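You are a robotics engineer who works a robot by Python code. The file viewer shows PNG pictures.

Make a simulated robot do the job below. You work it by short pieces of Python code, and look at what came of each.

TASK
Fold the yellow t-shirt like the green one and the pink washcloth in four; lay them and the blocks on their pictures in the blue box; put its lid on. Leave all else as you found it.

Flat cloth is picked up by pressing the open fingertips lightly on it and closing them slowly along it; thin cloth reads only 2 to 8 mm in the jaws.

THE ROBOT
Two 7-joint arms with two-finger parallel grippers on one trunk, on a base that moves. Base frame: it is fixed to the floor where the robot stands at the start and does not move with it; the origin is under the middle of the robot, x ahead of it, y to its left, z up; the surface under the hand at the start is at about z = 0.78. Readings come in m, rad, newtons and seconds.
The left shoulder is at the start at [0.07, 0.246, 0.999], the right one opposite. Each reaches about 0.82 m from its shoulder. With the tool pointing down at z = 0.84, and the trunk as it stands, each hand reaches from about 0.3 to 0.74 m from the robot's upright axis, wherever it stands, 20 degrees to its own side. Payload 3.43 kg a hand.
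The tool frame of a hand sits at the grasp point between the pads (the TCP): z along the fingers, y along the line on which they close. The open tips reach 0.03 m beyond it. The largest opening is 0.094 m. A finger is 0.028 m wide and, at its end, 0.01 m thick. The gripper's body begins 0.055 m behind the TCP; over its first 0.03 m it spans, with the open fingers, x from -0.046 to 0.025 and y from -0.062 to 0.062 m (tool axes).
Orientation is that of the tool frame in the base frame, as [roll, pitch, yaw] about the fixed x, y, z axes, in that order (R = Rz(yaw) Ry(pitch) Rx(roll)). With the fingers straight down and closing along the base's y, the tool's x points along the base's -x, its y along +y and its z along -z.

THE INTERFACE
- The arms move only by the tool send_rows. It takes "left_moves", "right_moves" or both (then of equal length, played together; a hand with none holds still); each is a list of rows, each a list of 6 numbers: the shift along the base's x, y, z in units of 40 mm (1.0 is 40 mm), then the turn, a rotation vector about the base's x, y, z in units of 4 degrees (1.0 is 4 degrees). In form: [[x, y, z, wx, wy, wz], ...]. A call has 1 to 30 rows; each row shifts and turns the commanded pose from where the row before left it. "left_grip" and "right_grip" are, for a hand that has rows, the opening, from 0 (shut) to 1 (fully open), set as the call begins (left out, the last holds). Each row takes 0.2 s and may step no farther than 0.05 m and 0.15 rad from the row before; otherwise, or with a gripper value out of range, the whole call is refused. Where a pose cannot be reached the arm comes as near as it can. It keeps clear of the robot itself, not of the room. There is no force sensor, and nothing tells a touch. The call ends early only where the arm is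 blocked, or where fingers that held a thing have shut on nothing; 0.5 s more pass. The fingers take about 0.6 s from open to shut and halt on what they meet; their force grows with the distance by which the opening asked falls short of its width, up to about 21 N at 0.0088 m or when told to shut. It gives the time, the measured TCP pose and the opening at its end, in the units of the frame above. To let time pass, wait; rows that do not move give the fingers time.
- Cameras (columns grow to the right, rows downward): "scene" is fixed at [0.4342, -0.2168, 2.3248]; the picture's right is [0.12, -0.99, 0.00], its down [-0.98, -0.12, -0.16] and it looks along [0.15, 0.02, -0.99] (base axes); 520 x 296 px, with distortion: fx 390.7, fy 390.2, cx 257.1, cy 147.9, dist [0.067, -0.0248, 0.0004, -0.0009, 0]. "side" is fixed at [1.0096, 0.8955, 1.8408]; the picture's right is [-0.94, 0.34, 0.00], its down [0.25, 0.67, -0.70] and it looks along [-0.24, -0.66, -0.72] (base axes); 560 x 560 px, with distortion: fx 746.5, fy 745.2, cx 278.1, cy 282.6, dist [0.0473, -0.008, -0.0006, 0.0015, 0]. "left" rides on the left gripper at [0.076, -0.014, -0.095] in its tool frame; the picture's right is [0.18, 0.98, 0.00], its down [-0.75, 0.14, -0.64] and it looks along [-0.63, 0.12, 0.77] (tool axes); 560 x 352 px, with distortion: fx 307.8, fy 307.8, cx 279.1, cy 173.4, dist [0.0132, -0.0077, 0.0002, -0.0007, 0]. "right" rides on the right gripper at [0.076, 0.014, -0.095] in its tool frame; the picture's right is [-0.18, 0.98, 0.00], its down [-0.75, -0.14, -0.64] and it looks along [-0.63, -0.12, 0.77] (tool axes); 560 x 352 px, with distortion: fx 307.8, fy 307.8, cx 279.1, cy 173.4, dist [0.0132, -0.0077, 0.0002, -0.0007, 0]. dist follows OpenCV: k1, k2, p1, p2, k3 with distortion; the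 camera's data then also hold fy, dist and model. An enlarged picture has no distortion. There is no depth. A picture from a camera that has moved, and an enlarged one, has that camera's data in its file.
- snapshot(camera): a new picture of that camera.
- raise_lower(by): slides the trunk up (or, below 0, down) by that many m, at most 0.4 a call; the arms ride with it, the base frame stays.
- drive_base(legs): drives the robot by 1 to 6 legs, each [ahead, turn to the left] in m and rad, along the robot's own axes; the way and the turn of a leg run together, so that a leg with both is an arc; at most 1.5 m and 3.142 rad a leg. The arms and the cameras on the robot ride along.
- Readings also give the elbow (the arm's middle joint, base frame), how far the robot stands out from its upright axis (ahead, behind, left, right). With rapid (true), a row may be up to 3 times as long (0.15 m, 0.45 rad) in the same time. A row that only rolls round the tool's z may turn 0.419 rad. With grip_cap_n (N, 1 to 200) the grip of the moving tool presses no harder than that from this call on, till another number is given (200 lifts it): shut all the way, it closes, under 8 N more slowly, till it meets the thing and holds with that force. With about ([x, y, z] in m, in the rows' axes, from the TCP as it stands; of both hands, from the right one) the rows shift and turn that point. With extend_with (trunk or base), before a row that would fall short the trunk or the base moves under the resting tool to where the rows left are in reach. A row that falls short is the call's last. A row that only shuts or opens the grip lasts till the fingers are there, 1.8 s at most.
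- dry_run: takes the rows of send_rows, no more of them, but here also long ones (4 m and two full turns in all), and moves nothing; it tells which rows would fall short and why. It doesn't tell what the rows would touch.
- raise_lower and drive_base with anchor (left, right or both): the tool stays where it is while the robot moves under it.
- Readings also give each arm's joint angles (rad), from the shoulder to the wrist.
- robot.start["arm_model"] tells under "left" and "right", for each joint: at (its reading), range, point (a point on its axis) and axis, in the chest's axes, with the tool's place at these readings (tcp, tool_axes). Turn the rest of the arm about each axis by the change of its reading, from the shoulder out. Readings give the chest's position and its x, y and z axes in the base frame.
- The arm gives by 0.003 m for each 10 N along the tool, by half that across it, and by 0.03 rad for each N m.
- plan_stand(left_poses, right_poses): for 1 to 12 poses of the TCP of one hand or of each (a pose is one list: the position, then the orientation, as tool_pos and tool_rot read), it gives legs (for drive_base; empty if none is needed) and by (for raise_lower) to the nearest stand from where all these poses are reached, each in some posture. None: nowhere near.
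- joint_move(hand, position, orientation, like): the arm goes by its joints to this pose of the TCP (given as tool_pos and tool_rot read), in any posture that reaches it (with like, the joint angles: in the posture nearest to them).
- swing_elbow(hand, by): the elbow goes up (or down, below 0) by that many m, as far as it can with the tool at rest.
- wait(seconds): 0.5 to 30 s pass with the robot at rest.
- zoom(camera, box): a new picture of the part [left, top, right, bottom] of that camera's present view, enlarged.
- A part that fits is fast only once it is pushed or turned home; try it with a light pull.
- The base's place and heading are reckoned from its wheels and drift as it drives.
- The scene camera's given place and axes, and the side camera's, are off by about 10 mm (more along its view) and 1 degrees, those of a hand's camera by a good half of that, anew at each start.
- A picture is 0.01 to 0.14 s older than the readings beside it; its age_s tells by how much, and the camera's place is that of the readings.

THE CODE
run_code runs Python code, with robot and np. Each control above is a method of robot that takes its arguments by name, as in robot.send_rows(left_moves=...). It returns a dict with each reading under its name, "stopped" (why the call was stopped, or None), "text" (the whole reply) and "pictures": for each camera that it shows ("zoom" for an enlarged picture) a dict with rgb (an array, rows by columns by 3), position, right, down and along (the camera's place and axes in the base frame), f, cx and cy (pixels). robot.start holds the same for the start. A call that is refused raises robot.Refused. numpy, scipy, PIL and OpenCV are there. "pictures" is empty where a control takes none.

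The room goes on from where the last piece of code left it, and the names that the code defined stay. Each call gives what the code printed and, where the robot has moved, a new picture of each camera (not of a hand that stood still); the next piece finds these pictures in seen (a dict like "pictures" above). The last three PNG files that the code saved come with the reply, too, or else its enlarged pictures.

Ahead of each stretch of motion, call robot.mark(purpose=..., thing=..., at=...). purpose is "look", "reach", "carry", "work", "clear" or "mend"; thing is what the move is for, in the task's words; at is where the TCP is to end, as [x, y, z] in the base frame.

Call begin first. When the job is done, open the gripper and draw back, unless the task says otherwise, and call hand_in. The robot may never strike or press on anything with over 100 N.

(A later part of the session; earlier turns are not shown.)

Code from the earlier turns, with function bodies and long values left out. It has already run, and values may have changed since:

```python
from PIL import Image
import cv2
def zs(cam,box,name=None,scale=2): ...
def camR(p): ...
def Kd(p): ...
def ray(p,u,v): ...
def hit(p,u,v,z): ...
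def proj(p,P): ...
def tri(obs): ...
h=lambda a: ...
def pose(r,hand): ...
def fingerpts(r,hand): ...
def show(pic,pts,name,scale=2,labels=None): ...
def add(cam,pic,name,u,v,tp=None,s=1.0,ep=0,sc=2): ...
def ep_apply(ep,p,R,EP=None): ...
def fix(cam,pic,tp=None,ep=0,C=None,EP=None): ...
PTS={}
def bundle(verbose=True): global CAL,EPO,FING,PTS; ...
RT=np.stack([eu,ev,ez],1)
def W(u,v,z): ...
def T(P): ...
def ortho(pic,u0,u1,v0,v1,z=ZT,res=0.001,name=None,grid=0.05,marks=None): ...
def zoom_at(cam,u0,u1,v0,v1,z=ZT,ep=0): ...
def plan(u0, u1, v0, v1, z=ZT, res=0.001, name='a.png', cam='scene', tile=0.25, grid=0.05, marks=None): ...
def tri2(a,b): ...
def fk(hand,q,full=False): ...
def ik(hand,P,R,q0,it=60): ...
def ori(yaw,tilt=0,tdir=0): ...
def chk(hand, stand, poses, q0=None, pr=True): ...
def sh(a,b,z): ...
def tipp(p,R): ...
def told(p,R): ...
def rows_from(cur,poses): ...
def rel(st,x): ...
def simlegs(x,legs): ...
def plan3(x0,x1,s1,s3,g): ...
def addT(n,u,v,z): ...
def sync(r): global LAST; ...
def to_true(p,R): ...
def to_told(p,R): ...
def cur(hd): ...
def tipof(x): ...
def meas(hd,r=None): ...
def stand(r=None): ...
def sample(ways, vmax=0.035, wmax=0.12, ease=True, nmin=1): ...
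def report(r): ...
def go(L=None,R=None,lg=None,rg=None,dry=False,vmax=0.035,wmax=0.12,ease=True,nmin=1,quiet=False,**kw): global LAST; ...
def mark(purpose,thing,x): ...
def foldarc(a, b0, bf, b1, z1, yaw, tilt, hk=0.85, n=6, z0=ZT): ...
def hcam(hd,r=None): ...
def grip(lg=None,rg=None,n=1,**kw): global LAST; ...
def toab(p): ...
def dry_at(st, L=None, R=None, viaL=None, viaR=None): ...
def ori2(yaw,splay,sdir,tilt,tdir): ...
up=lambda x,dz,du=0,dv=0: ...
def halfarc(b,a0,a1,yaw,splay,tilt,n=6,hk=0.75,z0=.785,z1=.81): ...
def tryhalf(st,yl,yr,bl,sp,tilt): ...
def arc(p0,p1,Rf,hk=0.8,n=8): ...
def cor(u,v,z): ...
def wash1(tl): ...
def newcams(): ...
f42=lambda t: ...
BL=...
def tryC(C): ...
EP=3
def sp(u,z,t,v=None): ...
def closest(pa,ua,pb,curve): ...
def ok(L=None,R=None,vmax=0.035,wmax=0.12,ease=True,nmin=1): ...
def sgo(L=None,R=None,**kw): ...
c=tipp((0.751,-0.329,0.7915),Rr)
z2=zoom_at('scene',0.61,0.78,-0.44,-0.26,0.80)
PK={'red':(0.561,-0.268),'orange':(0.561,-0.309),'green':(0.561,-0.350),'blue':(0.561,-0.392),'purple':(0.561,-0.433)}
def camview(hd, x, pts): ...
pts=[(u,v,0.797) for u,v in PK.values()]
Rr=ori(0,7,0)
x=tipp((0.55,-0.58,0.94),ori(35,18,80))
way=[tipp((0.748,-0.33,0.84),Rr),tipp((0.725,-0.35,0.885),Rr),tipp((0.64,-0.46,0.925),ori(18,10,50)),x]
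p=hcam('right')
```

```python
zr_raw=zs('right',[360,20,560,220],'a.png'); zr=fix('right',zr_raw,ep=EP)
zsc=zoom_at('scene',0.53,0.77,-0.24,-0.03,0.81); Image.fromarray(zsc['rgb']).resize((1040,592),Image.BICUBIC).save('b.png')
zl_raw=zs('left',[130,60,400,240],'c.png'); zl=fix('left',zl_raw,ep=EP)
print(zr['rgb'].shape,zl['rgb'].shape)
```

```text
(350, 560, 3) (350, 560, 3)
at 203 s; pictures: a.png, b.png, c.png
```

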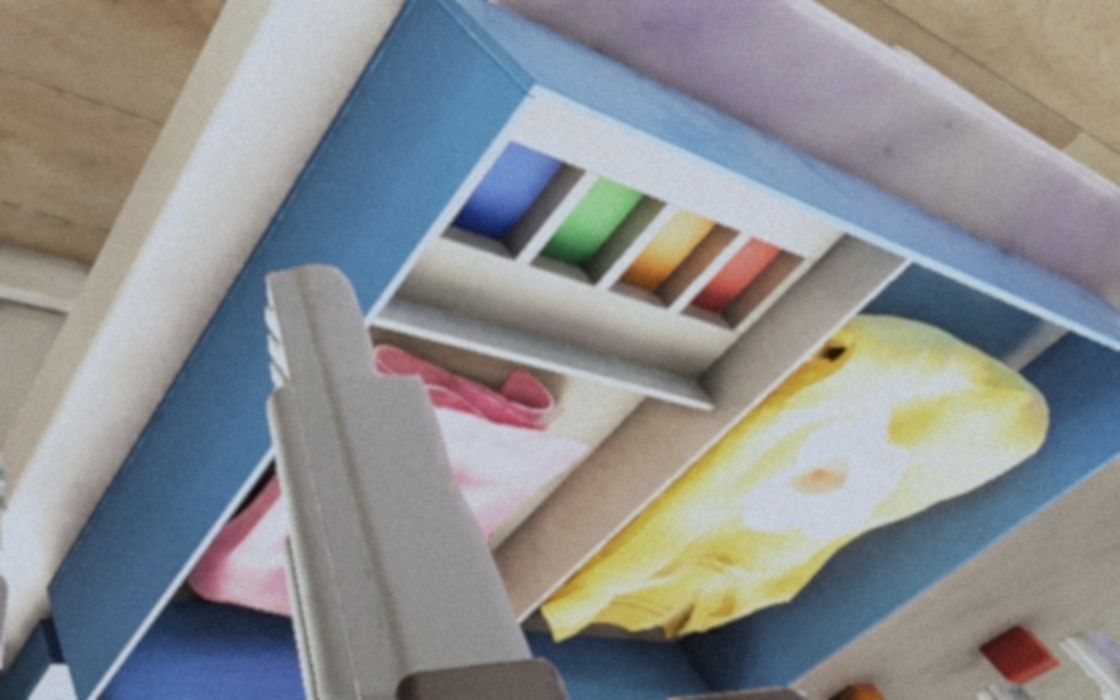

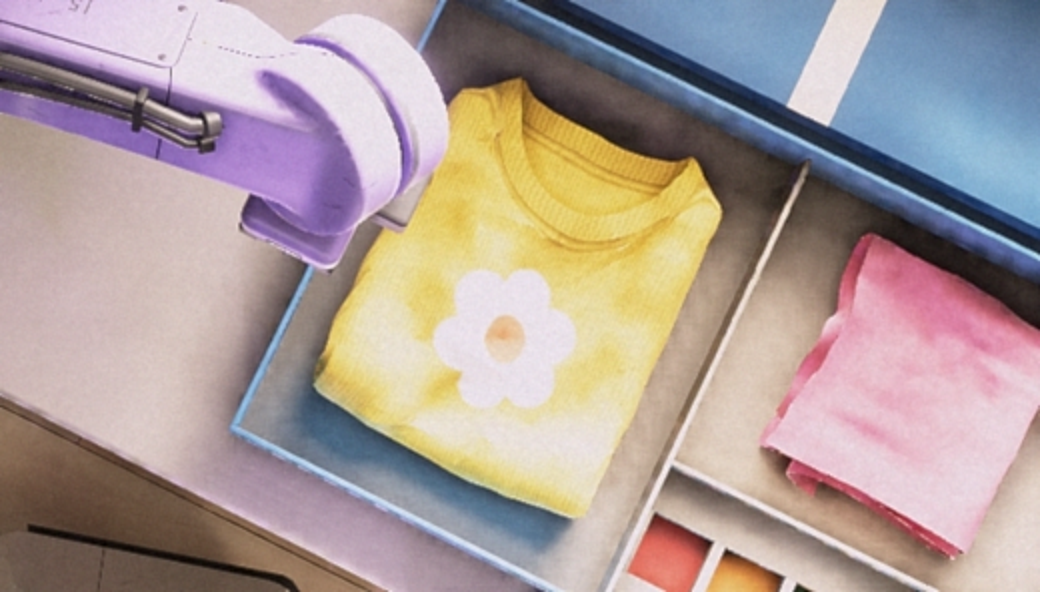

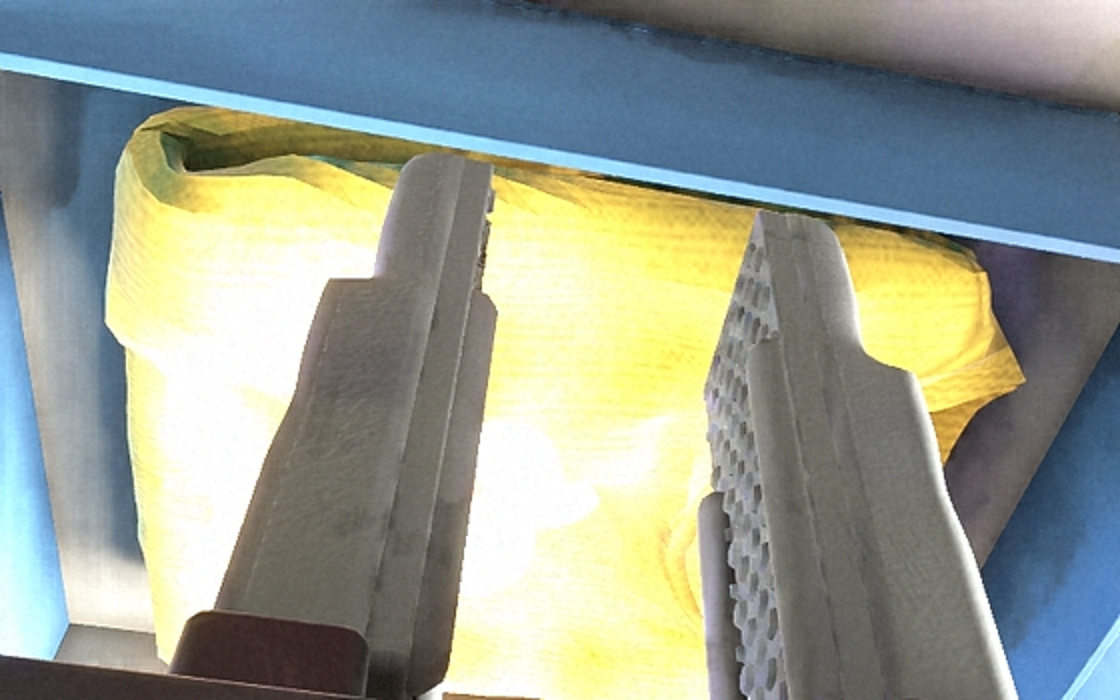

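```python
X,e=tri([(zr,(820.5)/2-.5,(480.5)/2-.5),(zsc,505.5/2-.5,338.5/2-.5)]); print('flower',T(X).round(4),e)
zr_raw=zs('right',[368,52,482,122],'a.png'); zr=fix('right',zr_raw,ep=EP)
zp=zoom_at('scene',0.54,0.585,-0.455,-0.245,0.797); Image.fromarray(zp['rgb']).resize((1040,592),Image.BICUBIC).save('b.png')
```

```text
flower [ 0.6245 -0.1389  0.8101] [np.float64(0.0014619073063626507), np.float64(0.0014619073063627773)]
at 203 s; pictures: a.png, b.png
```

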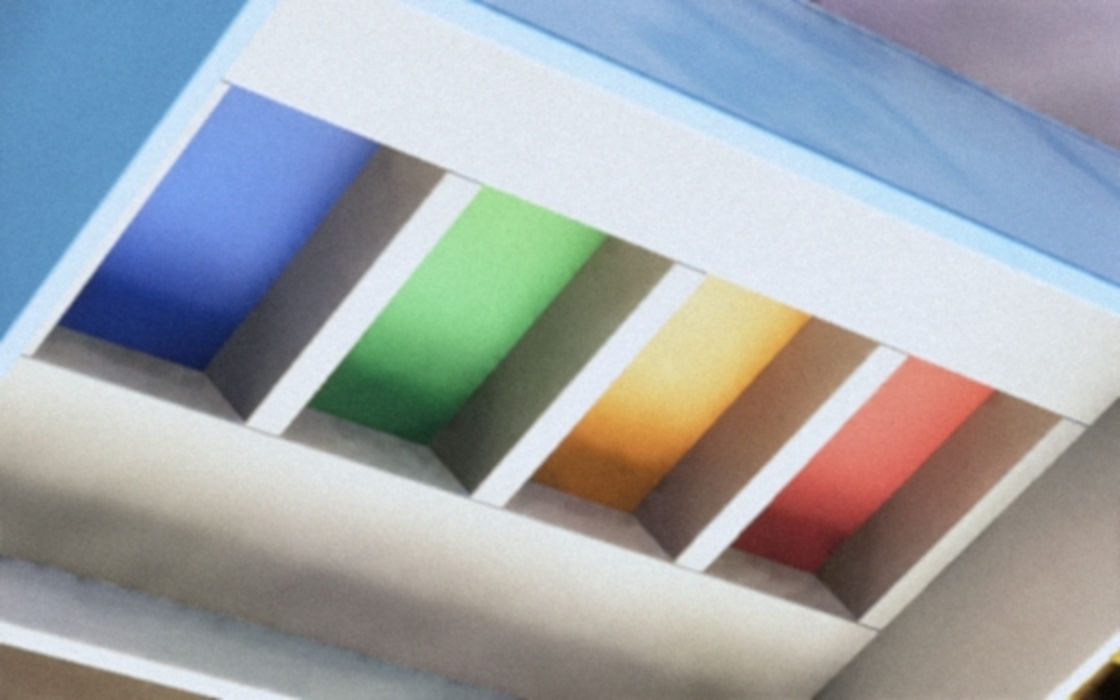

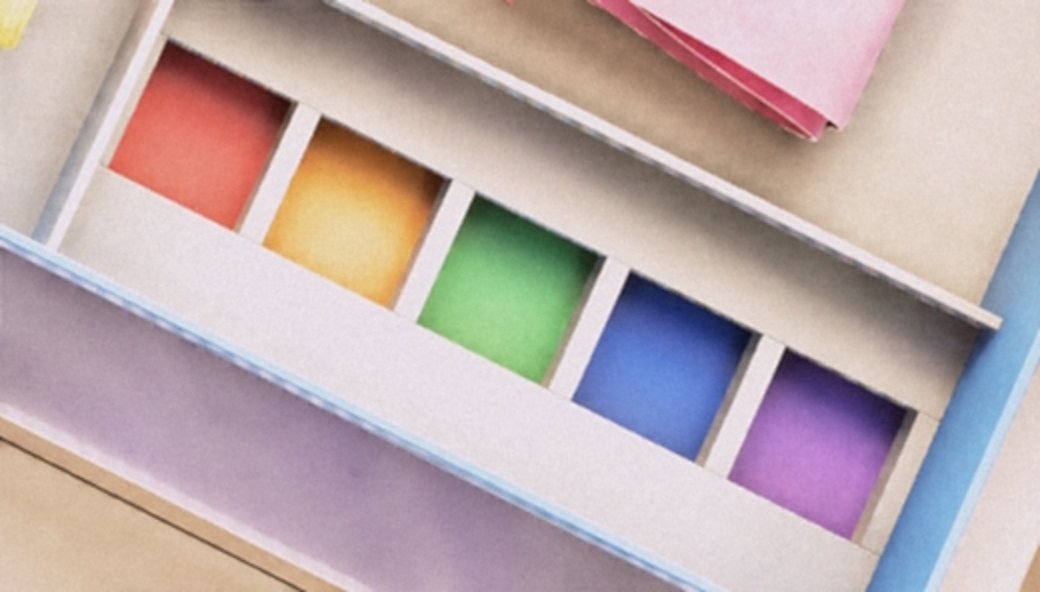

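```python
SCN={'red':[(168,38),(299,103),(239,233),(107,168)],'orange':[(322,114),(453,180),(393,310),(262,245)],'green':[(477,192),(607,257),(548,388),(417,323)],'blue':[(631,268),(763,334),(703,465),(571,399)],'purple':[(786,345),(918,412),(858,543),(727,477)]}
RGT={'red':[(859,624),(703,572),(908,355),(1063,418)],'orange':[(676,564),(503,506),(707,275),(880,344)],'green':[(472,496),(279,435),(483,186),(674,262)],'blue':[(246,423),(33,358),(232,83),(447,171)]}
for k in RGT:
    for a,b in zip(SCN[k],RGT[k]):
        X,e=tri([(zp,h(a[0]),h(a[1])),(zr,h(b[0]),h(b[1]))]); print(k,T(X).round(4),round(e[0],4))
for k in SCN:
    Q=np.array([T(hit(zp,h(a[0]),h(a[1]),0.797)) for a in SCN[k]]); print(k,Q.mean(0).round(4),[round(float(np.linalg.norm(Q[i]-Q[(i+1)%4])),4) for i in range(4)])
for k,fl in {'blue':(206,372),'green':(428,447),'orange':(634,513),'red':(815,574)}.items():
    P0=T(hit(zr,h(RGT[k][0][0]),h(RGT[k][0][1]),0.797))
    zs_=np.arange(0.775,0.797,0.0002); d=[np.linalg.norm(T(hit(zr,h(fl[0]),h(fl[1]),z))[:2]-P0[:2]) for z in zs_]
    print(k,'floor z',zs_[np.argmin(d)],min(d))
print(BL); print({k:np.round(T(v),4) for k,v in PTS.items()})
zb=zoom_at('scene',0.73,0.97,0.02,0.36,0.81); Image.fromarray(zb['rgb']).resize((1040,592),Image.BICUBIC).save('a.png')
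```

```text
red [ 0.5786 -0.2492  0.7935] 0.0006
red [ 0.5785 -0.2842  0.7934] 0.0004
red [ 0.5438 -0.2843  0.7932] 0.0003
red [ 0.5439 -0.2492  0.793 ] 0.0006
orange [ 0.5785 -0.2903  0.7937] 0.0003
orange [ 0.5783 -0.3253  0.7935] 0.0003
orange [ 0.5438 -0.3253  0.7933] 0.0002
orange [ 0.5438 -0.2905  0.7934] 0.0004
green [ 0.5782 -0.3317  0.7938] 0.0002
green [ 0.5783 -0.3663  0.7934] 0.0003
green [ 0.5437 -0.3664  0.7936] 0.0002
green [ 0.5437 -0.3318  0.7935] 0.0003
blue [ 0.5783 -0.3725  0.7937] 0.0001
blue [ 0.5783 -0.4074  0.7941] 0.0002
blue [ 0.5436 -0.4072  0.7935] 0.0
blue [ 0.5437 -0.3724  0.7935] 0.0001
red [ 0.5605 -0.2661  0.797 ] [0.035, 0.0345, 0.0351, 0.0346]
orange [ 0.5606 -0.3072  0.797 ] [0.0349, 0.0344, 0.0347, 0.0347]
green [ 0.5605 -0.3483  0.797 ] [0.0345, 0.0344, 0.0346, 0.0346]
blue [ 0.5607 -0.3891  0.797 ] [0.0349, 0.0345, 0.0348, 0.0345]
purple [ 0.5607 -0.43    0.797 ] [0.0348, 0.0344, 0.0344, 0.0346]
blue floor z 0.7867999999999987 7.96917176356683e-05
green floor z 0.7865999999999987 0.00020157727697598884
orange floor z 0.7865999999999987 0.0003580638870026551
red floor z 0.7863999999999988 0.00028364697954137393
{'red': (array([0.81600105, 0.07212774, 0.81030131]), -8), 'orange': (array([ 0.86073875, -0.04516769,  0.81030418]), 2), 'green': (array([ 0.84223508, -0.18373103,  0.81027582]), -15), 'blue': (array([ 0.91660553, -0.26488673,  0.81027255]), -22), 'purple': (array([ 0.95598272, -0.08209515,  0.81020523]), 28)}
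{'boxFL': array([ 0.7813, -0.0293,  0.8422]), 'boxFR': array([ 0.7818, -0.4544,  0.8423]), 'boxNL': array([ 0.5165, -0.0292,  0.8423]), 'hemF': array([0.8582, 0.4117, 0.7842]), 'hemN': array([0.5585, 0.4268, 0.7845]), 'knob': array([ 0.9396, -0.2311,  0.8334]), 'lidFL': array([ 1.0763, -0.0129,  0.8051]), 'lidFR': array([ 1.0775, -0.448 ,  0.8051]), 'lidNL': array([ 0.8016, -0.0133,  0.8051]), 'lidNR': array([ 0.8027, -0.4484,  0.8051]), 'pinkFL': array([0.775 , 0.3016, 0.7827]), 'pinkFR': array([0.7801, 0.0416, 0.7821]), 'pinkNL': array([0.5125, 0.2983, 0.7826]), 'pinkNR': array([0.5185, 0.0404, 0.7828]), 'ppFR': array([ 0.7481, -0.4032,  0.7839]), 'ppNR': array([ 0.6383, -0.403 ,  0.7839]), 'rb1': array([ 0.9516, -0.014 ,  0.8051]), 'rb2': array([ 0.9272, -0.0138,  0.8051]), 'rb3': array([ 0.9527, -0.4489,  0.8051]), 'rb4': array([ 0.9286, -0.4492,  0.8051]), 'rb5': array([ 1.078 , -0.2198,  0.8051]), 'rb6': array([ 1.0778, -0.2431,  0.8052]), 'slF': array([0.9067, 0.6235, 0.785 ]), 'slN': array([0.5344, 0.6433, 0.7855]), 'sp_apL': array([ 0.6659, -0.0938,  0.7839]), 'sp_apR': array([ 0.6662, -0.1794,  0.7838]), 'sp_hemL': array([ 0.589 , -0.0946,  0.7839]), 'sp_hemR': array([ 0.5891, -0.1781,  0.7839]), 'sp_slLl': array([ 0.6537, -0.0796,  0.7839]), 'sp_slLo': array([ 0.6707, -0.0617,  0.784 ]), 'sp_slRl': array([ 0.6532, -0.1921,  0.7839]), 'sp_slRo': array([ 0.6712, -0.211 ,  0.784 ]), 'colF': array([0.7777, 0.8148, 0.784 ]), 'colN': array([0.6798, 0.8203, 0.7844]), 'flower': array([0.966 , 0.4447, 0.7926]), 'greenT': array([0.8561, 0.102 , 0.8103]), 'redT': array([0.7474, 0.3351, 0.8103]), 'seamF': array([0.8538, 0.7714, 0.7849]), 'blueT': array([0.9528, 0.0497, 0.8102]), 'orangeT': array([0.8281, 0.2389, 0.8103]), 'purpleT': array([0.9297, 0.2353, 0.8101]), 'ppFL':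 array([ 0.7472, -0.2936,  0.7839]), 'ppNL': array([ 0.6386, -0.2937,  0.7839])}
at 203 s; pictures: a.png
```

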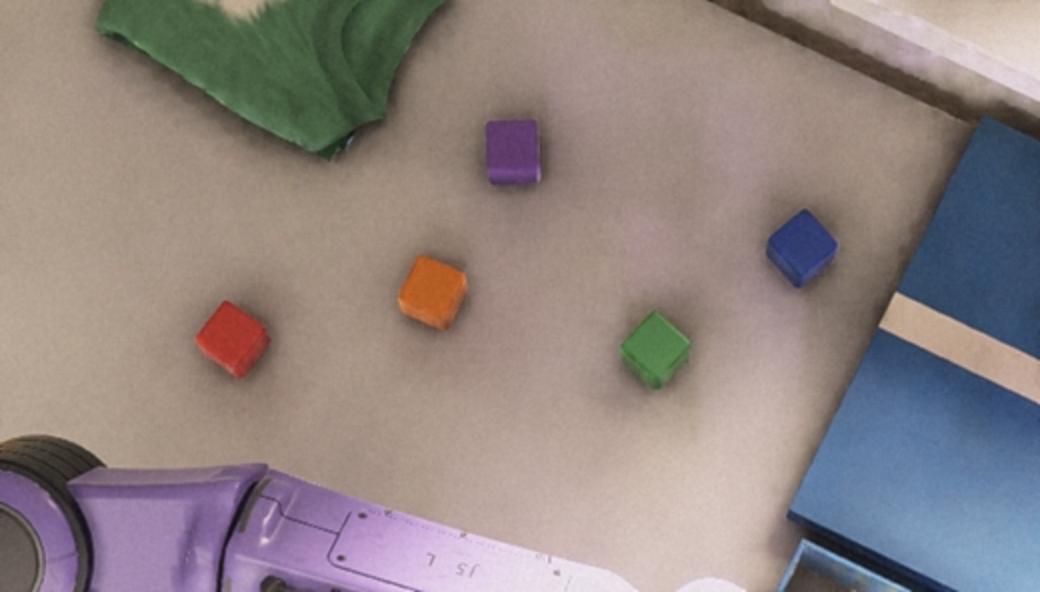

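```python
PK={'red':(0.5611,-0.2667),'orange':(0.5611,-0.3078),'green':(0.5610,-0.3490),'blue':(0.5610,-0.3899),'purple':(0.5610,-0.4310)}
BT={k:T(v[0])[:2] for k,v in BL.items()}
tiles=[];ZB={}
for k,(u,v) in BT.items():
    row=[]
    for cam in('scene','side'):
        pic=zoom_at(cam,u-0.04,u+0.04,v-0.04,v+0.04,0.80); ZB[k,cam]=pic
        im=ortho(pic,u-0.03,u+0.03,v-0.03,v+0.03,z=0.8105,res=0.0002,grid=0)[:300,:300].copy()
        a=np.radians(BL[k][1]); Rz=np.array([[np.cos(a),-np.sin(a)],[np.sin(a),np.cos(a)]])
        c=np.array([[1,1],[1,-1],[-1,-1],[-1,1]])*0.015@Rz.T
        q=np.c_[150-c[:,1]/0.0002,150-c[:,0]/0.0002]
        cv2.polylines(im,[np.round(q*16).astype(np.int32)],True,(255,255,255),1,cv2.LINE_AA,4)
        row.append(im)
    tiles.append(np.vstack(row))
Image.fromarray(np.hstack(tiles)).save('a.png')
```

```text
at 203 s; pictures: a.png
```

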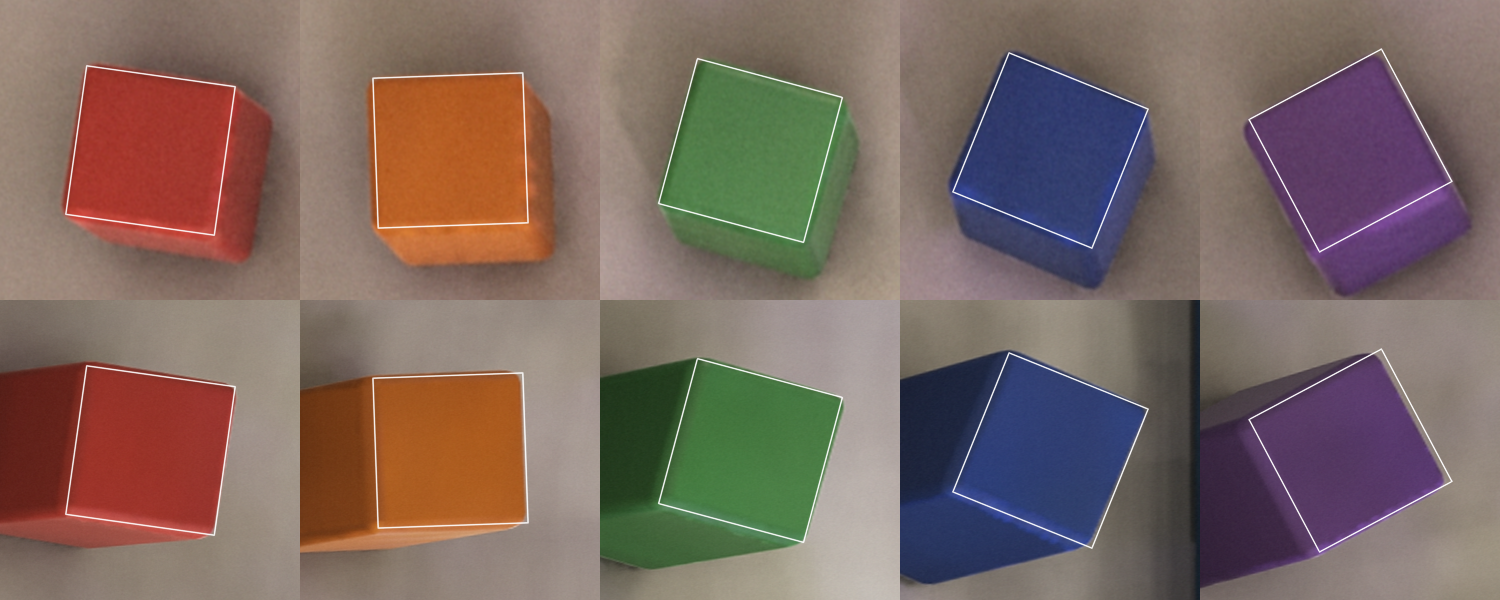

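```python
BP={'red':(BT['red']+[0,0.0003],-8),'orange':(BT['orange']+[-0.0002,0.0007],2),'green':(BT['green'],-15),'blue':(BT['blue']+[0,0.0008],-22),'purple':(BT['purple']+[-0.0003,0.001],28)}
ZG=0.7955
def cube_pts(c,yaw,z0,s=0.030):
    a=np.radians(yaw); Rz=np.array([[np.cos(a),-np.sin(a)],[np.sin(a),np.cos(a)]])
    q=np.array([[1,1],[1,-1],[-1,-1],[-1,1]])*s/2@Rz.T+np.array(c)
    return [W(x,y,z) for z in (z0,z0+s) for x,y in q]
def wire(pic,polys,name,scale=2):
    im=cv2.resize(pic['rgb'],None,fx=scale,fy=scale,interpolation=cv2.INTER_CUBIC).copy()
    for P,col in polys:
        q=(proj(pic,P)+0.5)*scale-0.5
        if np.abs(q).max()>2e4: continue
        cv2.polylines(im,[np.round(q*16).astype(np.int32)],True,col,1,cv2.LINE_AA,4)
    Image.fromarray(im).save(name)
def cube_polys(c,yaw,z0,col=(255,255,255)):
    P=cube_pts(c,yaw,z0); return [(P[:4],col),(P[4:],col)]+[([P[i],P[i+4]],col) for i in range(4)]
def hz(hd,box): return fix(hd,robot.zoom(camera=hd,box=box)['pictures']['zoom'],ep=EP)
k='purple'; (u,v),yw=BP[k]; Rg=ori(-90+yw)
way=[tipp((0.80,0.125,0.885),ori(-90+yw*0.6)),tipp((u-0.012,v-0.01,0.858),Rg),tipp((u,v,0.828),Rg)]
mark('reach','purple block',tipp((u,v,ZG),Rg))
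r=sgo(L=way,lg=0.05,vmax=0.04)
p=hz('left',[140,0,420,176]); wire(p,cube_polys((u,v),yw,0.7806),'a.png')
```

```text
left tip [0.9295 0.2369 0.828 ] err mm [-0.4  0.6  0. ] rot err 0.1 w 0.0505 q [ 2.2   1.16  0.72  0.95 -0.66 -1.82 -0.32]
right tip [ 0.5497 -0.5802  0.9406] err mm [-0.3 -0.2  0.6] rot err 0.1 w 0.0405 q [ 1.62  0.76  1.95  1.19 -0.38 -2.49  0.4 ]
t 206.3 chest z 0.9992 stopped: None
at 206 s; pictures: scene, left, side, a.png
```

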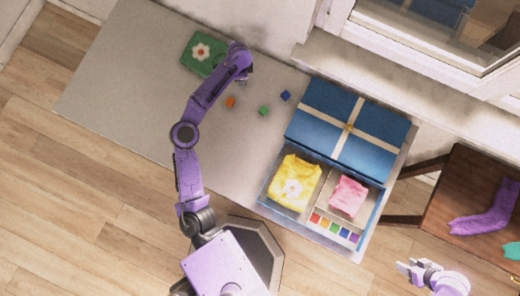

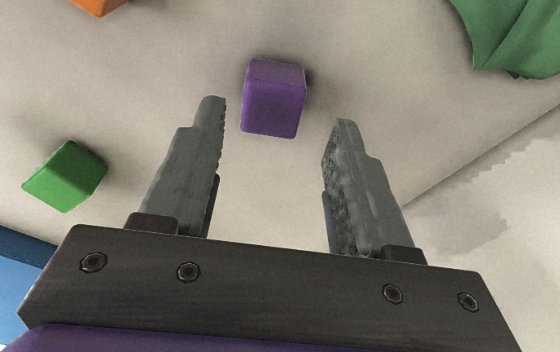

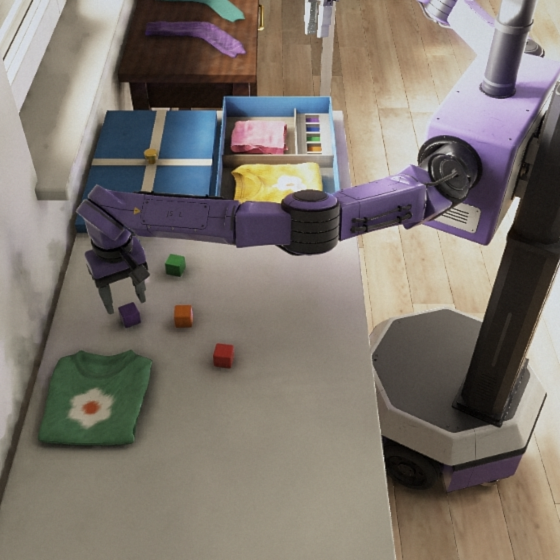

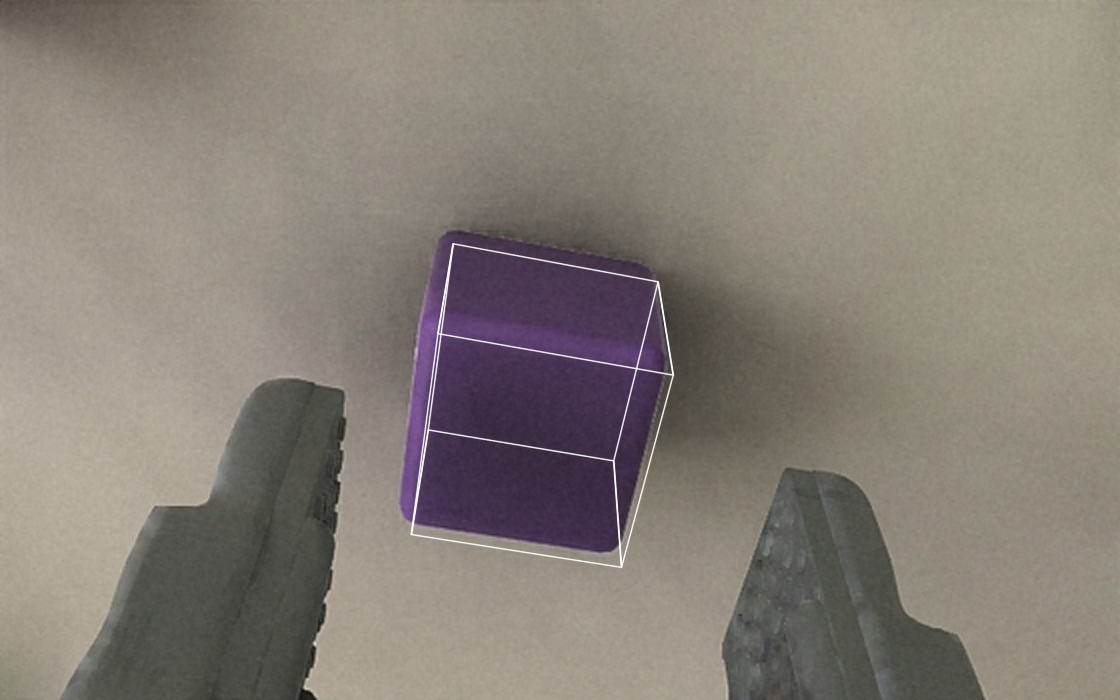

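```python
from scipy.optimize import least_squares, minimize
from scipy.spatial import ConvexHull
HUE={'red':2,'orange':12,'green':58,'blue':113,'purple':138}
def seg(pic,k):
    hsv=cv2.cvtColor(cv2.GaussianBlur(pic['rgb'],(0,0),0.8),cv2.COLOR_RGB2HSV).astype(int)
    dh=np.abs((hsv[...,0]-HUE[k]+90)%180-90)
    tol={'red':8,'orange':8,'green':22,'blue':14,'purple':20}[k]; smin={'red':120,'orange':130,'green':75,'blue':75,'purple':60}[k]
    return ((dh<=tol)&(hsv[...,1]>smin)).astype(np.uint8)
_d=np.array([[np.cos(a)*np.cos(b),np.sin(a)*np.cos(b),np.sin(b)] for a in np.linspace(0,2*np.pi,16,endpoint=False) for b in np.linspace(-np.pi/2,np.pi/2,9)])
def rcube(c,yaw,z0,rad=0.002,s=0.030):
    a=np.radians(yaw); Rz=np.array([[np.cos(a),-np.sin(a),0],[np.sin(a),np.cos(a),0],[0,0,1]])
    cs=np.array([[x,y,z] for x in(-1,1) for y in(-1,1) for z in(-1,1)])*(s/2-rad)
    P=(cs[:,None]+_d[None]*rad).reshape(-1,3)@Rz.T+np.array([c[0],c[1],z0+s/2]); return P@RT.T
def fitcube(pic,k,c,yaw,z0=0.7806,name=None):
    m=seg(pic,k); n,lab,st,cen=cv2.connectedComponentsWithStats(m); q=proj(pic,W(c[0],c[1],z0+0.015))[0]
    i=min([i for i in range(1,n) if st[i,4]>300],key=lambda i:np.linalg.norm(cen[i]-q))
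    cnt=max(cv2.findContours((lab==i).astype(np.uint8),cv2.RETR_EXTERNAL,cv2.CHAIN_APPROX_NONE)[0],key=len)[:,0].astype(float)
    def res(x):
        Q=proj(pic,rcube(x[:2]*0.001+c,yaw+x[2],z0)); H=ConvexHull(Q).equations
        return (cnt@H[:,:2].T+H[:,2]).max(1)-x[3]
    s=least_squares(res,np.zeros(4),loss='soft_l1',diff_step=None,x_scale=1.0,jac='3-point')
    x=s.x; cc=x[:2]*0.001+c
    print(k,'shift mm',x[:2].round(1),'dyaw %.1f bias %.1f rms %.2f'%(x[2],x[3],np.sqrt(np.mean(res(x)**2))))
    if name: wire(pic,cube_polys(cc,yaw+x[2],z0),name)
    return cc,yaw+x[2]
cc,yy=fitcube(p,'purple',BP['purple'][0],28,name='a.png')
pf=hcam('left'); fitcube(pf,'green',BP['green'][0],-15)
for k in BP:
    for cam in('scene','side'): print(cam,end=' '); fitcube(ZB[k,cam],k,BP[k][0],BP[k][1])
```

```text
purple shift mm [-2.3  0.8] dyaw 0.1 bias 1.5 rms 0.47
green shift mm [-1.3  2.1] dyaw 0.5 bias 0.1 rms 0.58
scene red shift mm [-0. -0.] dyaw -1.3 bias 2.1 rms 0.36
side red shift mm [ 0.2 -0.2] dyaw -1.2 bias 5.0 rms 0.51
scene orange shift mm [-0.3  0. ] dyaw 0.4 bias 2.4 rms 0.49
side orange shift mm [0.4 0.2] dyaw 2.2 bias 4.8 rms 3.81
scene green shift mm [0.3 0.5] dyaw -0.7 bias 0.4 rms 2.20
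side green shift mm [-0.  -0.2] dyaw -1.2 bias 4.7 rms 0.70
scene blue shift mm [ 0.6 -0.1] dyaw -0.9 bias 0.8 rms 0.55
side blue shift mm [ 0.5 -0.6] dyaw -1.3 bias 3.9 rms 0.41
scene purple shift mm [-0.9  0.3] dyaw 0.6 bias 1.6 rms 0.51
side purple shift mm [-0.9 -0.3] dyaw -1.3 bias 2.4 rms 6.42
at 206 s; pictures: a.png
```

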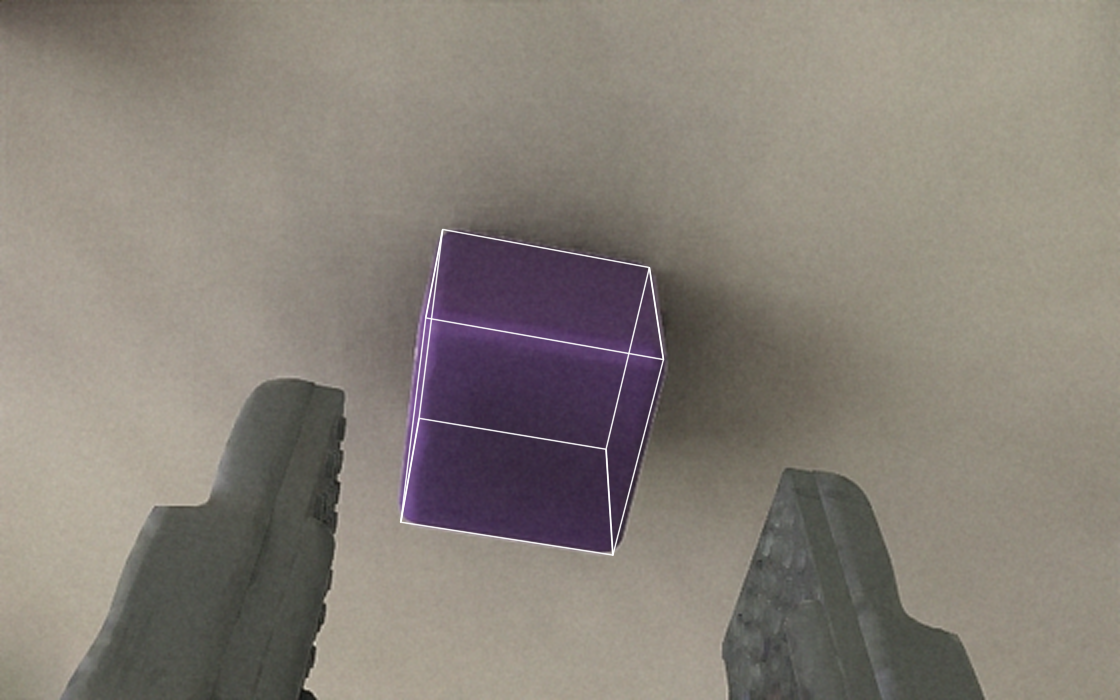

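```python
g=tipp((cc[0],cc[1],ZG),ori(-90+yy)); Rp=ori(-90)
pu,pv=PK['purple']
carry=[up(g,0.045,-0.008,-0.008),tipp((0.80,0.05,0.89),ori(-90+yy*0.7)),tipp((0.60,-0.33,0.895),Rp),tipp((pu,pv+0.006,0.872),Rp),tipp((pu,pv,0.845),Rp),tipp((pu,pv,0.822),Rp)]
assert ok(L=[g]+carry)
r=sgo(L=[g],vmax=0.015)
r=grip(lg=0.0,grip_cap_n=15)
ph=hz('left',[140,20,420,196]); 
m=meas('left',r); print(m[0])
wire(ph,cube_polys(cc,yy,0.7806),'a.png')
```

```text
left tip [0.9277 0.2373 0.7959] err mm [0.1 0.3 0.4] rot err 0.2 w 0.0505 q [ 2.16  1.18  0.71  0.98 -0.69 -1.72 -0.36]
right tip [ 0.5497 -0.5802  0.9405] err mm [-0.3 -0.2  0.5] rot err 0.1 w 0.0405 q [ 1.62  0.76  1.95  1.19 -0.38 -2.49  0.4 ]
t 207.7 chest z 0.9992 stopped: None
left tip [0.9278 0.2373 0.7954] err mm [ 0.2  0.2 -0.1] rot err 0.1 w 0.0313 q [ 2.15  1.18  0.7   0.98 -0.69 -1.72 -0.35]
right tip [ 0.5496 -0.5803  0.9406] err mm [-0.4 -0.3  0.6] rot err 0.1 w 0.0405 q [ 1.62  0.76  1.95  1.19 -0.38 -2.49  0.4 ]
t 209.0 chest z 0.9992 stopped: None
[0.92780784 0.23721358 0.8254    ]
at 209 s; pictures: scene, left, side, a.png
```

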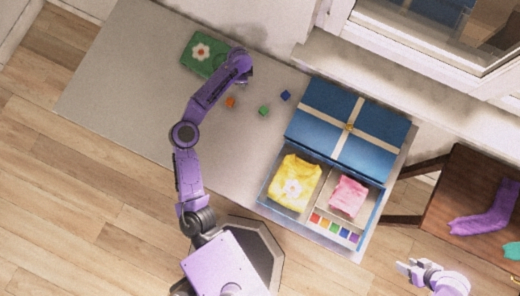

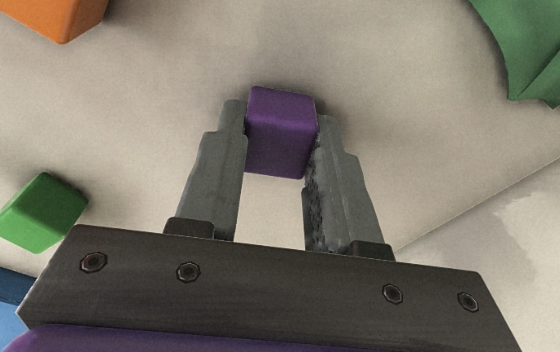

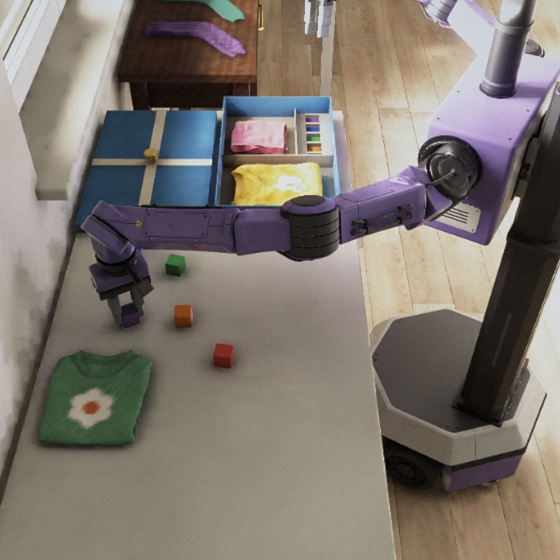

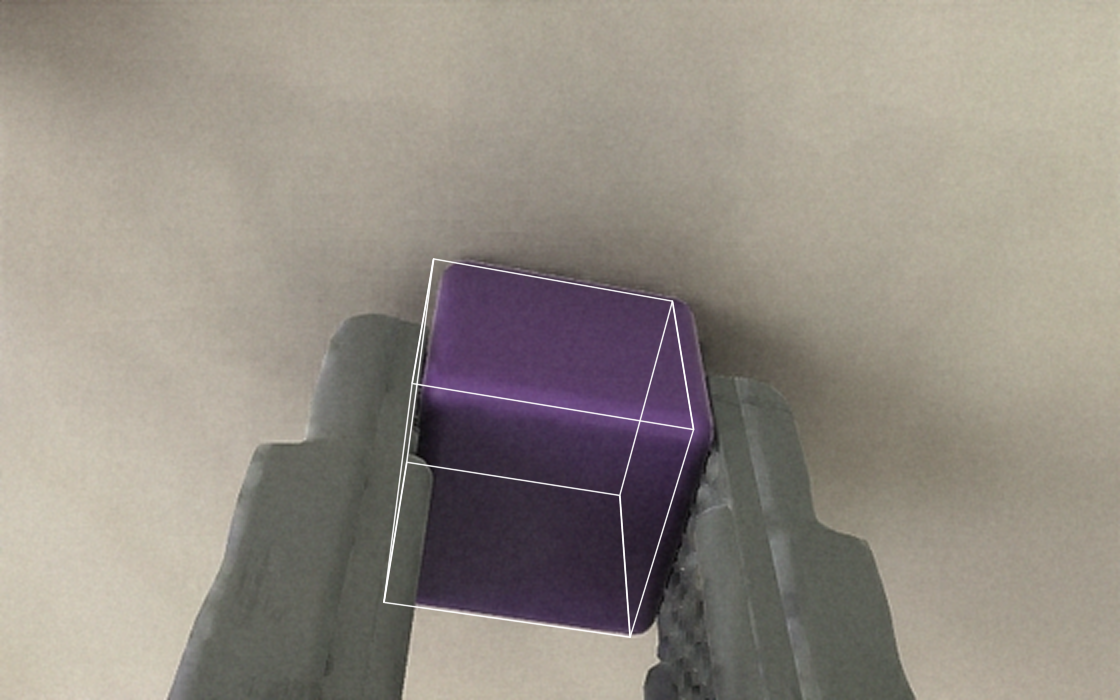

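```python
ou,ov=-0.002,0.001
carry=[up(g,0.045,-0.008,-0.008),tipp((0.80,0.05,0.89),ori(-90+yy*0.7)),tipp((0.60,-0.33,0.895),Rp),tipp((pu+ou,pv+ov+0.008,0.876),Rp),tipp((pu+ou,pv+ov,0.848),Rp),tipp((pu+ou,pv+ov,0.822),Rp)]
mark('carry','purple block',tipp((pu,pv,ZG+0.0035),Rp))
r=sgo(L=carry,vmax=0.04)
def pocket_polys(off=(0,0),col=(255,255,0)):
    return [([W(u+off[0]+a*0.0174,v+off[1]+b*0.0174,0.7935) for a,b in((1,1),(1,-1),(-1,-1),(-1,1))],col) for u,v in PK.values()]
ph=hz('left',[140,0,420,176]); m=meas('left',r); tp=tipof(m)
wire(ph,pocket_polys()+cube_polys((tp[0]+0.0018,tp[1]),0,tp[2]-0.0148),'a.png')
```

```text
left tip [ 0.5591 -0.4302  0.8225] err mm [ 0.1 -0.4  0.5] rot err 0.5 w 0.0313 q [ 2.01 -0.25  1.06  1.01 -0.39 -1.6   0.48]
right tip [ 0.5497 -0.5804  0.9403] err mm [-0.4 -0.5  0.3] rot err 0.1 w 0.0405 q [ 1.62  0.76  1.95  1.19 -0.38 -2.49  0.4 ]
t 214.1 chest z 0.9995 stopped: None
at 214 s; pictures: scene, left, side, a.png
```

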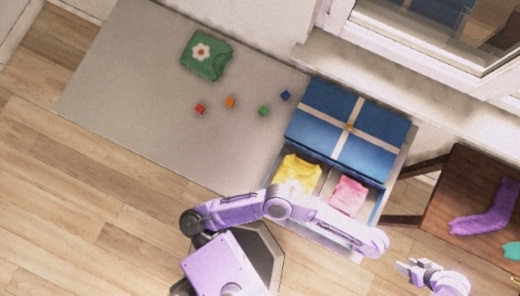

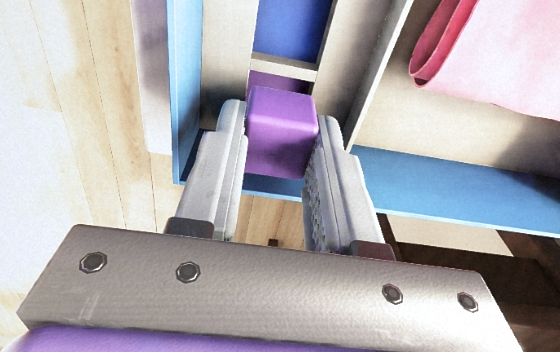

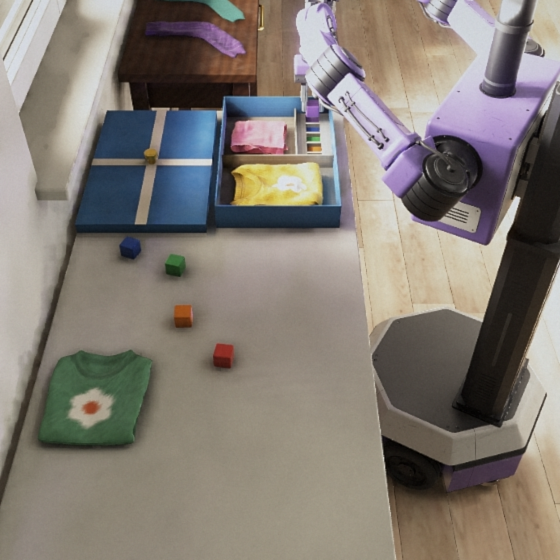

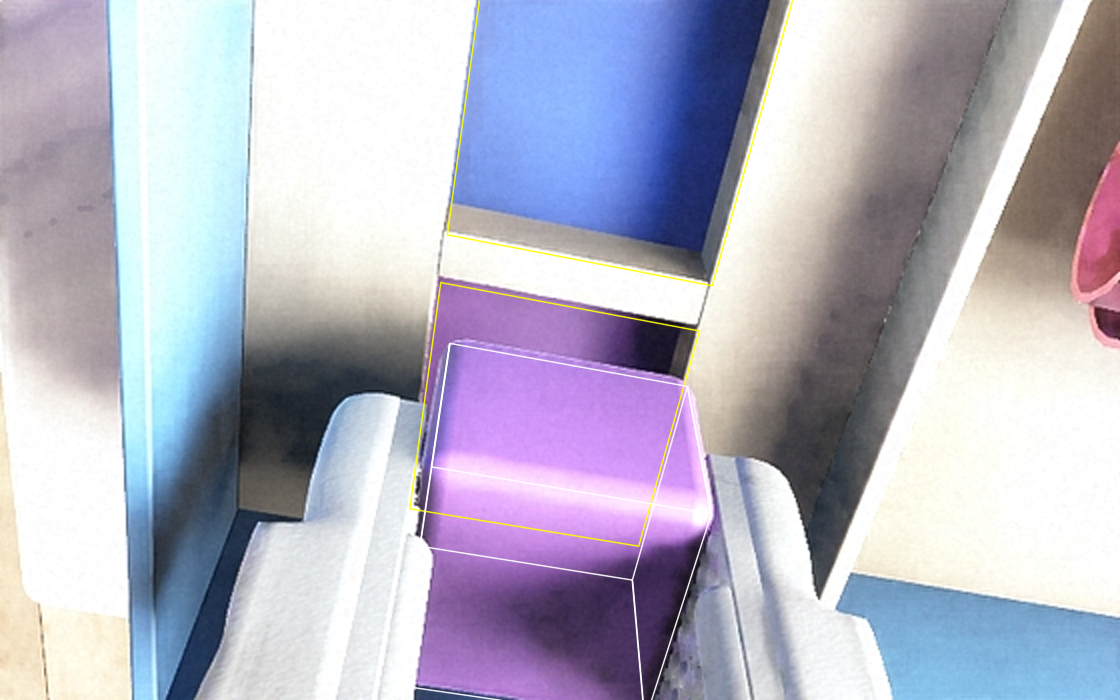

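```python
tgt=(0.5588,-0.4305)
r=sgo(L=[tipp((*tgt,0.811),Rp),tipp((*tgt,0.7988),Rp)],vmax=0.008)
ph=hz('left',[140,0,420,176]); m=meas('left',r); tp=tipof(m)
wire(ph,pocket_polys()+cube_polys((tp[0]+0.0018,tp[1]),0,tp[2]-0.0148),'a.png')
zs('side',[285,85,345,145],'b.png');
```

```text
left tip [ 0.5589 -0.4304  0.7992] err mm [ 0.  -0.1  0.4] rot err 0.5 w 0.0313 q [ 1.97 -0.25  1.05  1.02 -0.44 -1.56  0.48]
right tip [ 0.5498 -0.5805  0.9402] err mm [-0.3 -0.5  0.2] rot err 0.1 w 0.0405 q [ 1.63  0.75  1.95  1.19 -0.38 -2.49  0.4 ]
t 215.4 chest z 0.9989 stopped: None
at 215 s; pictures: scene, left, side, a.png, b.png
```

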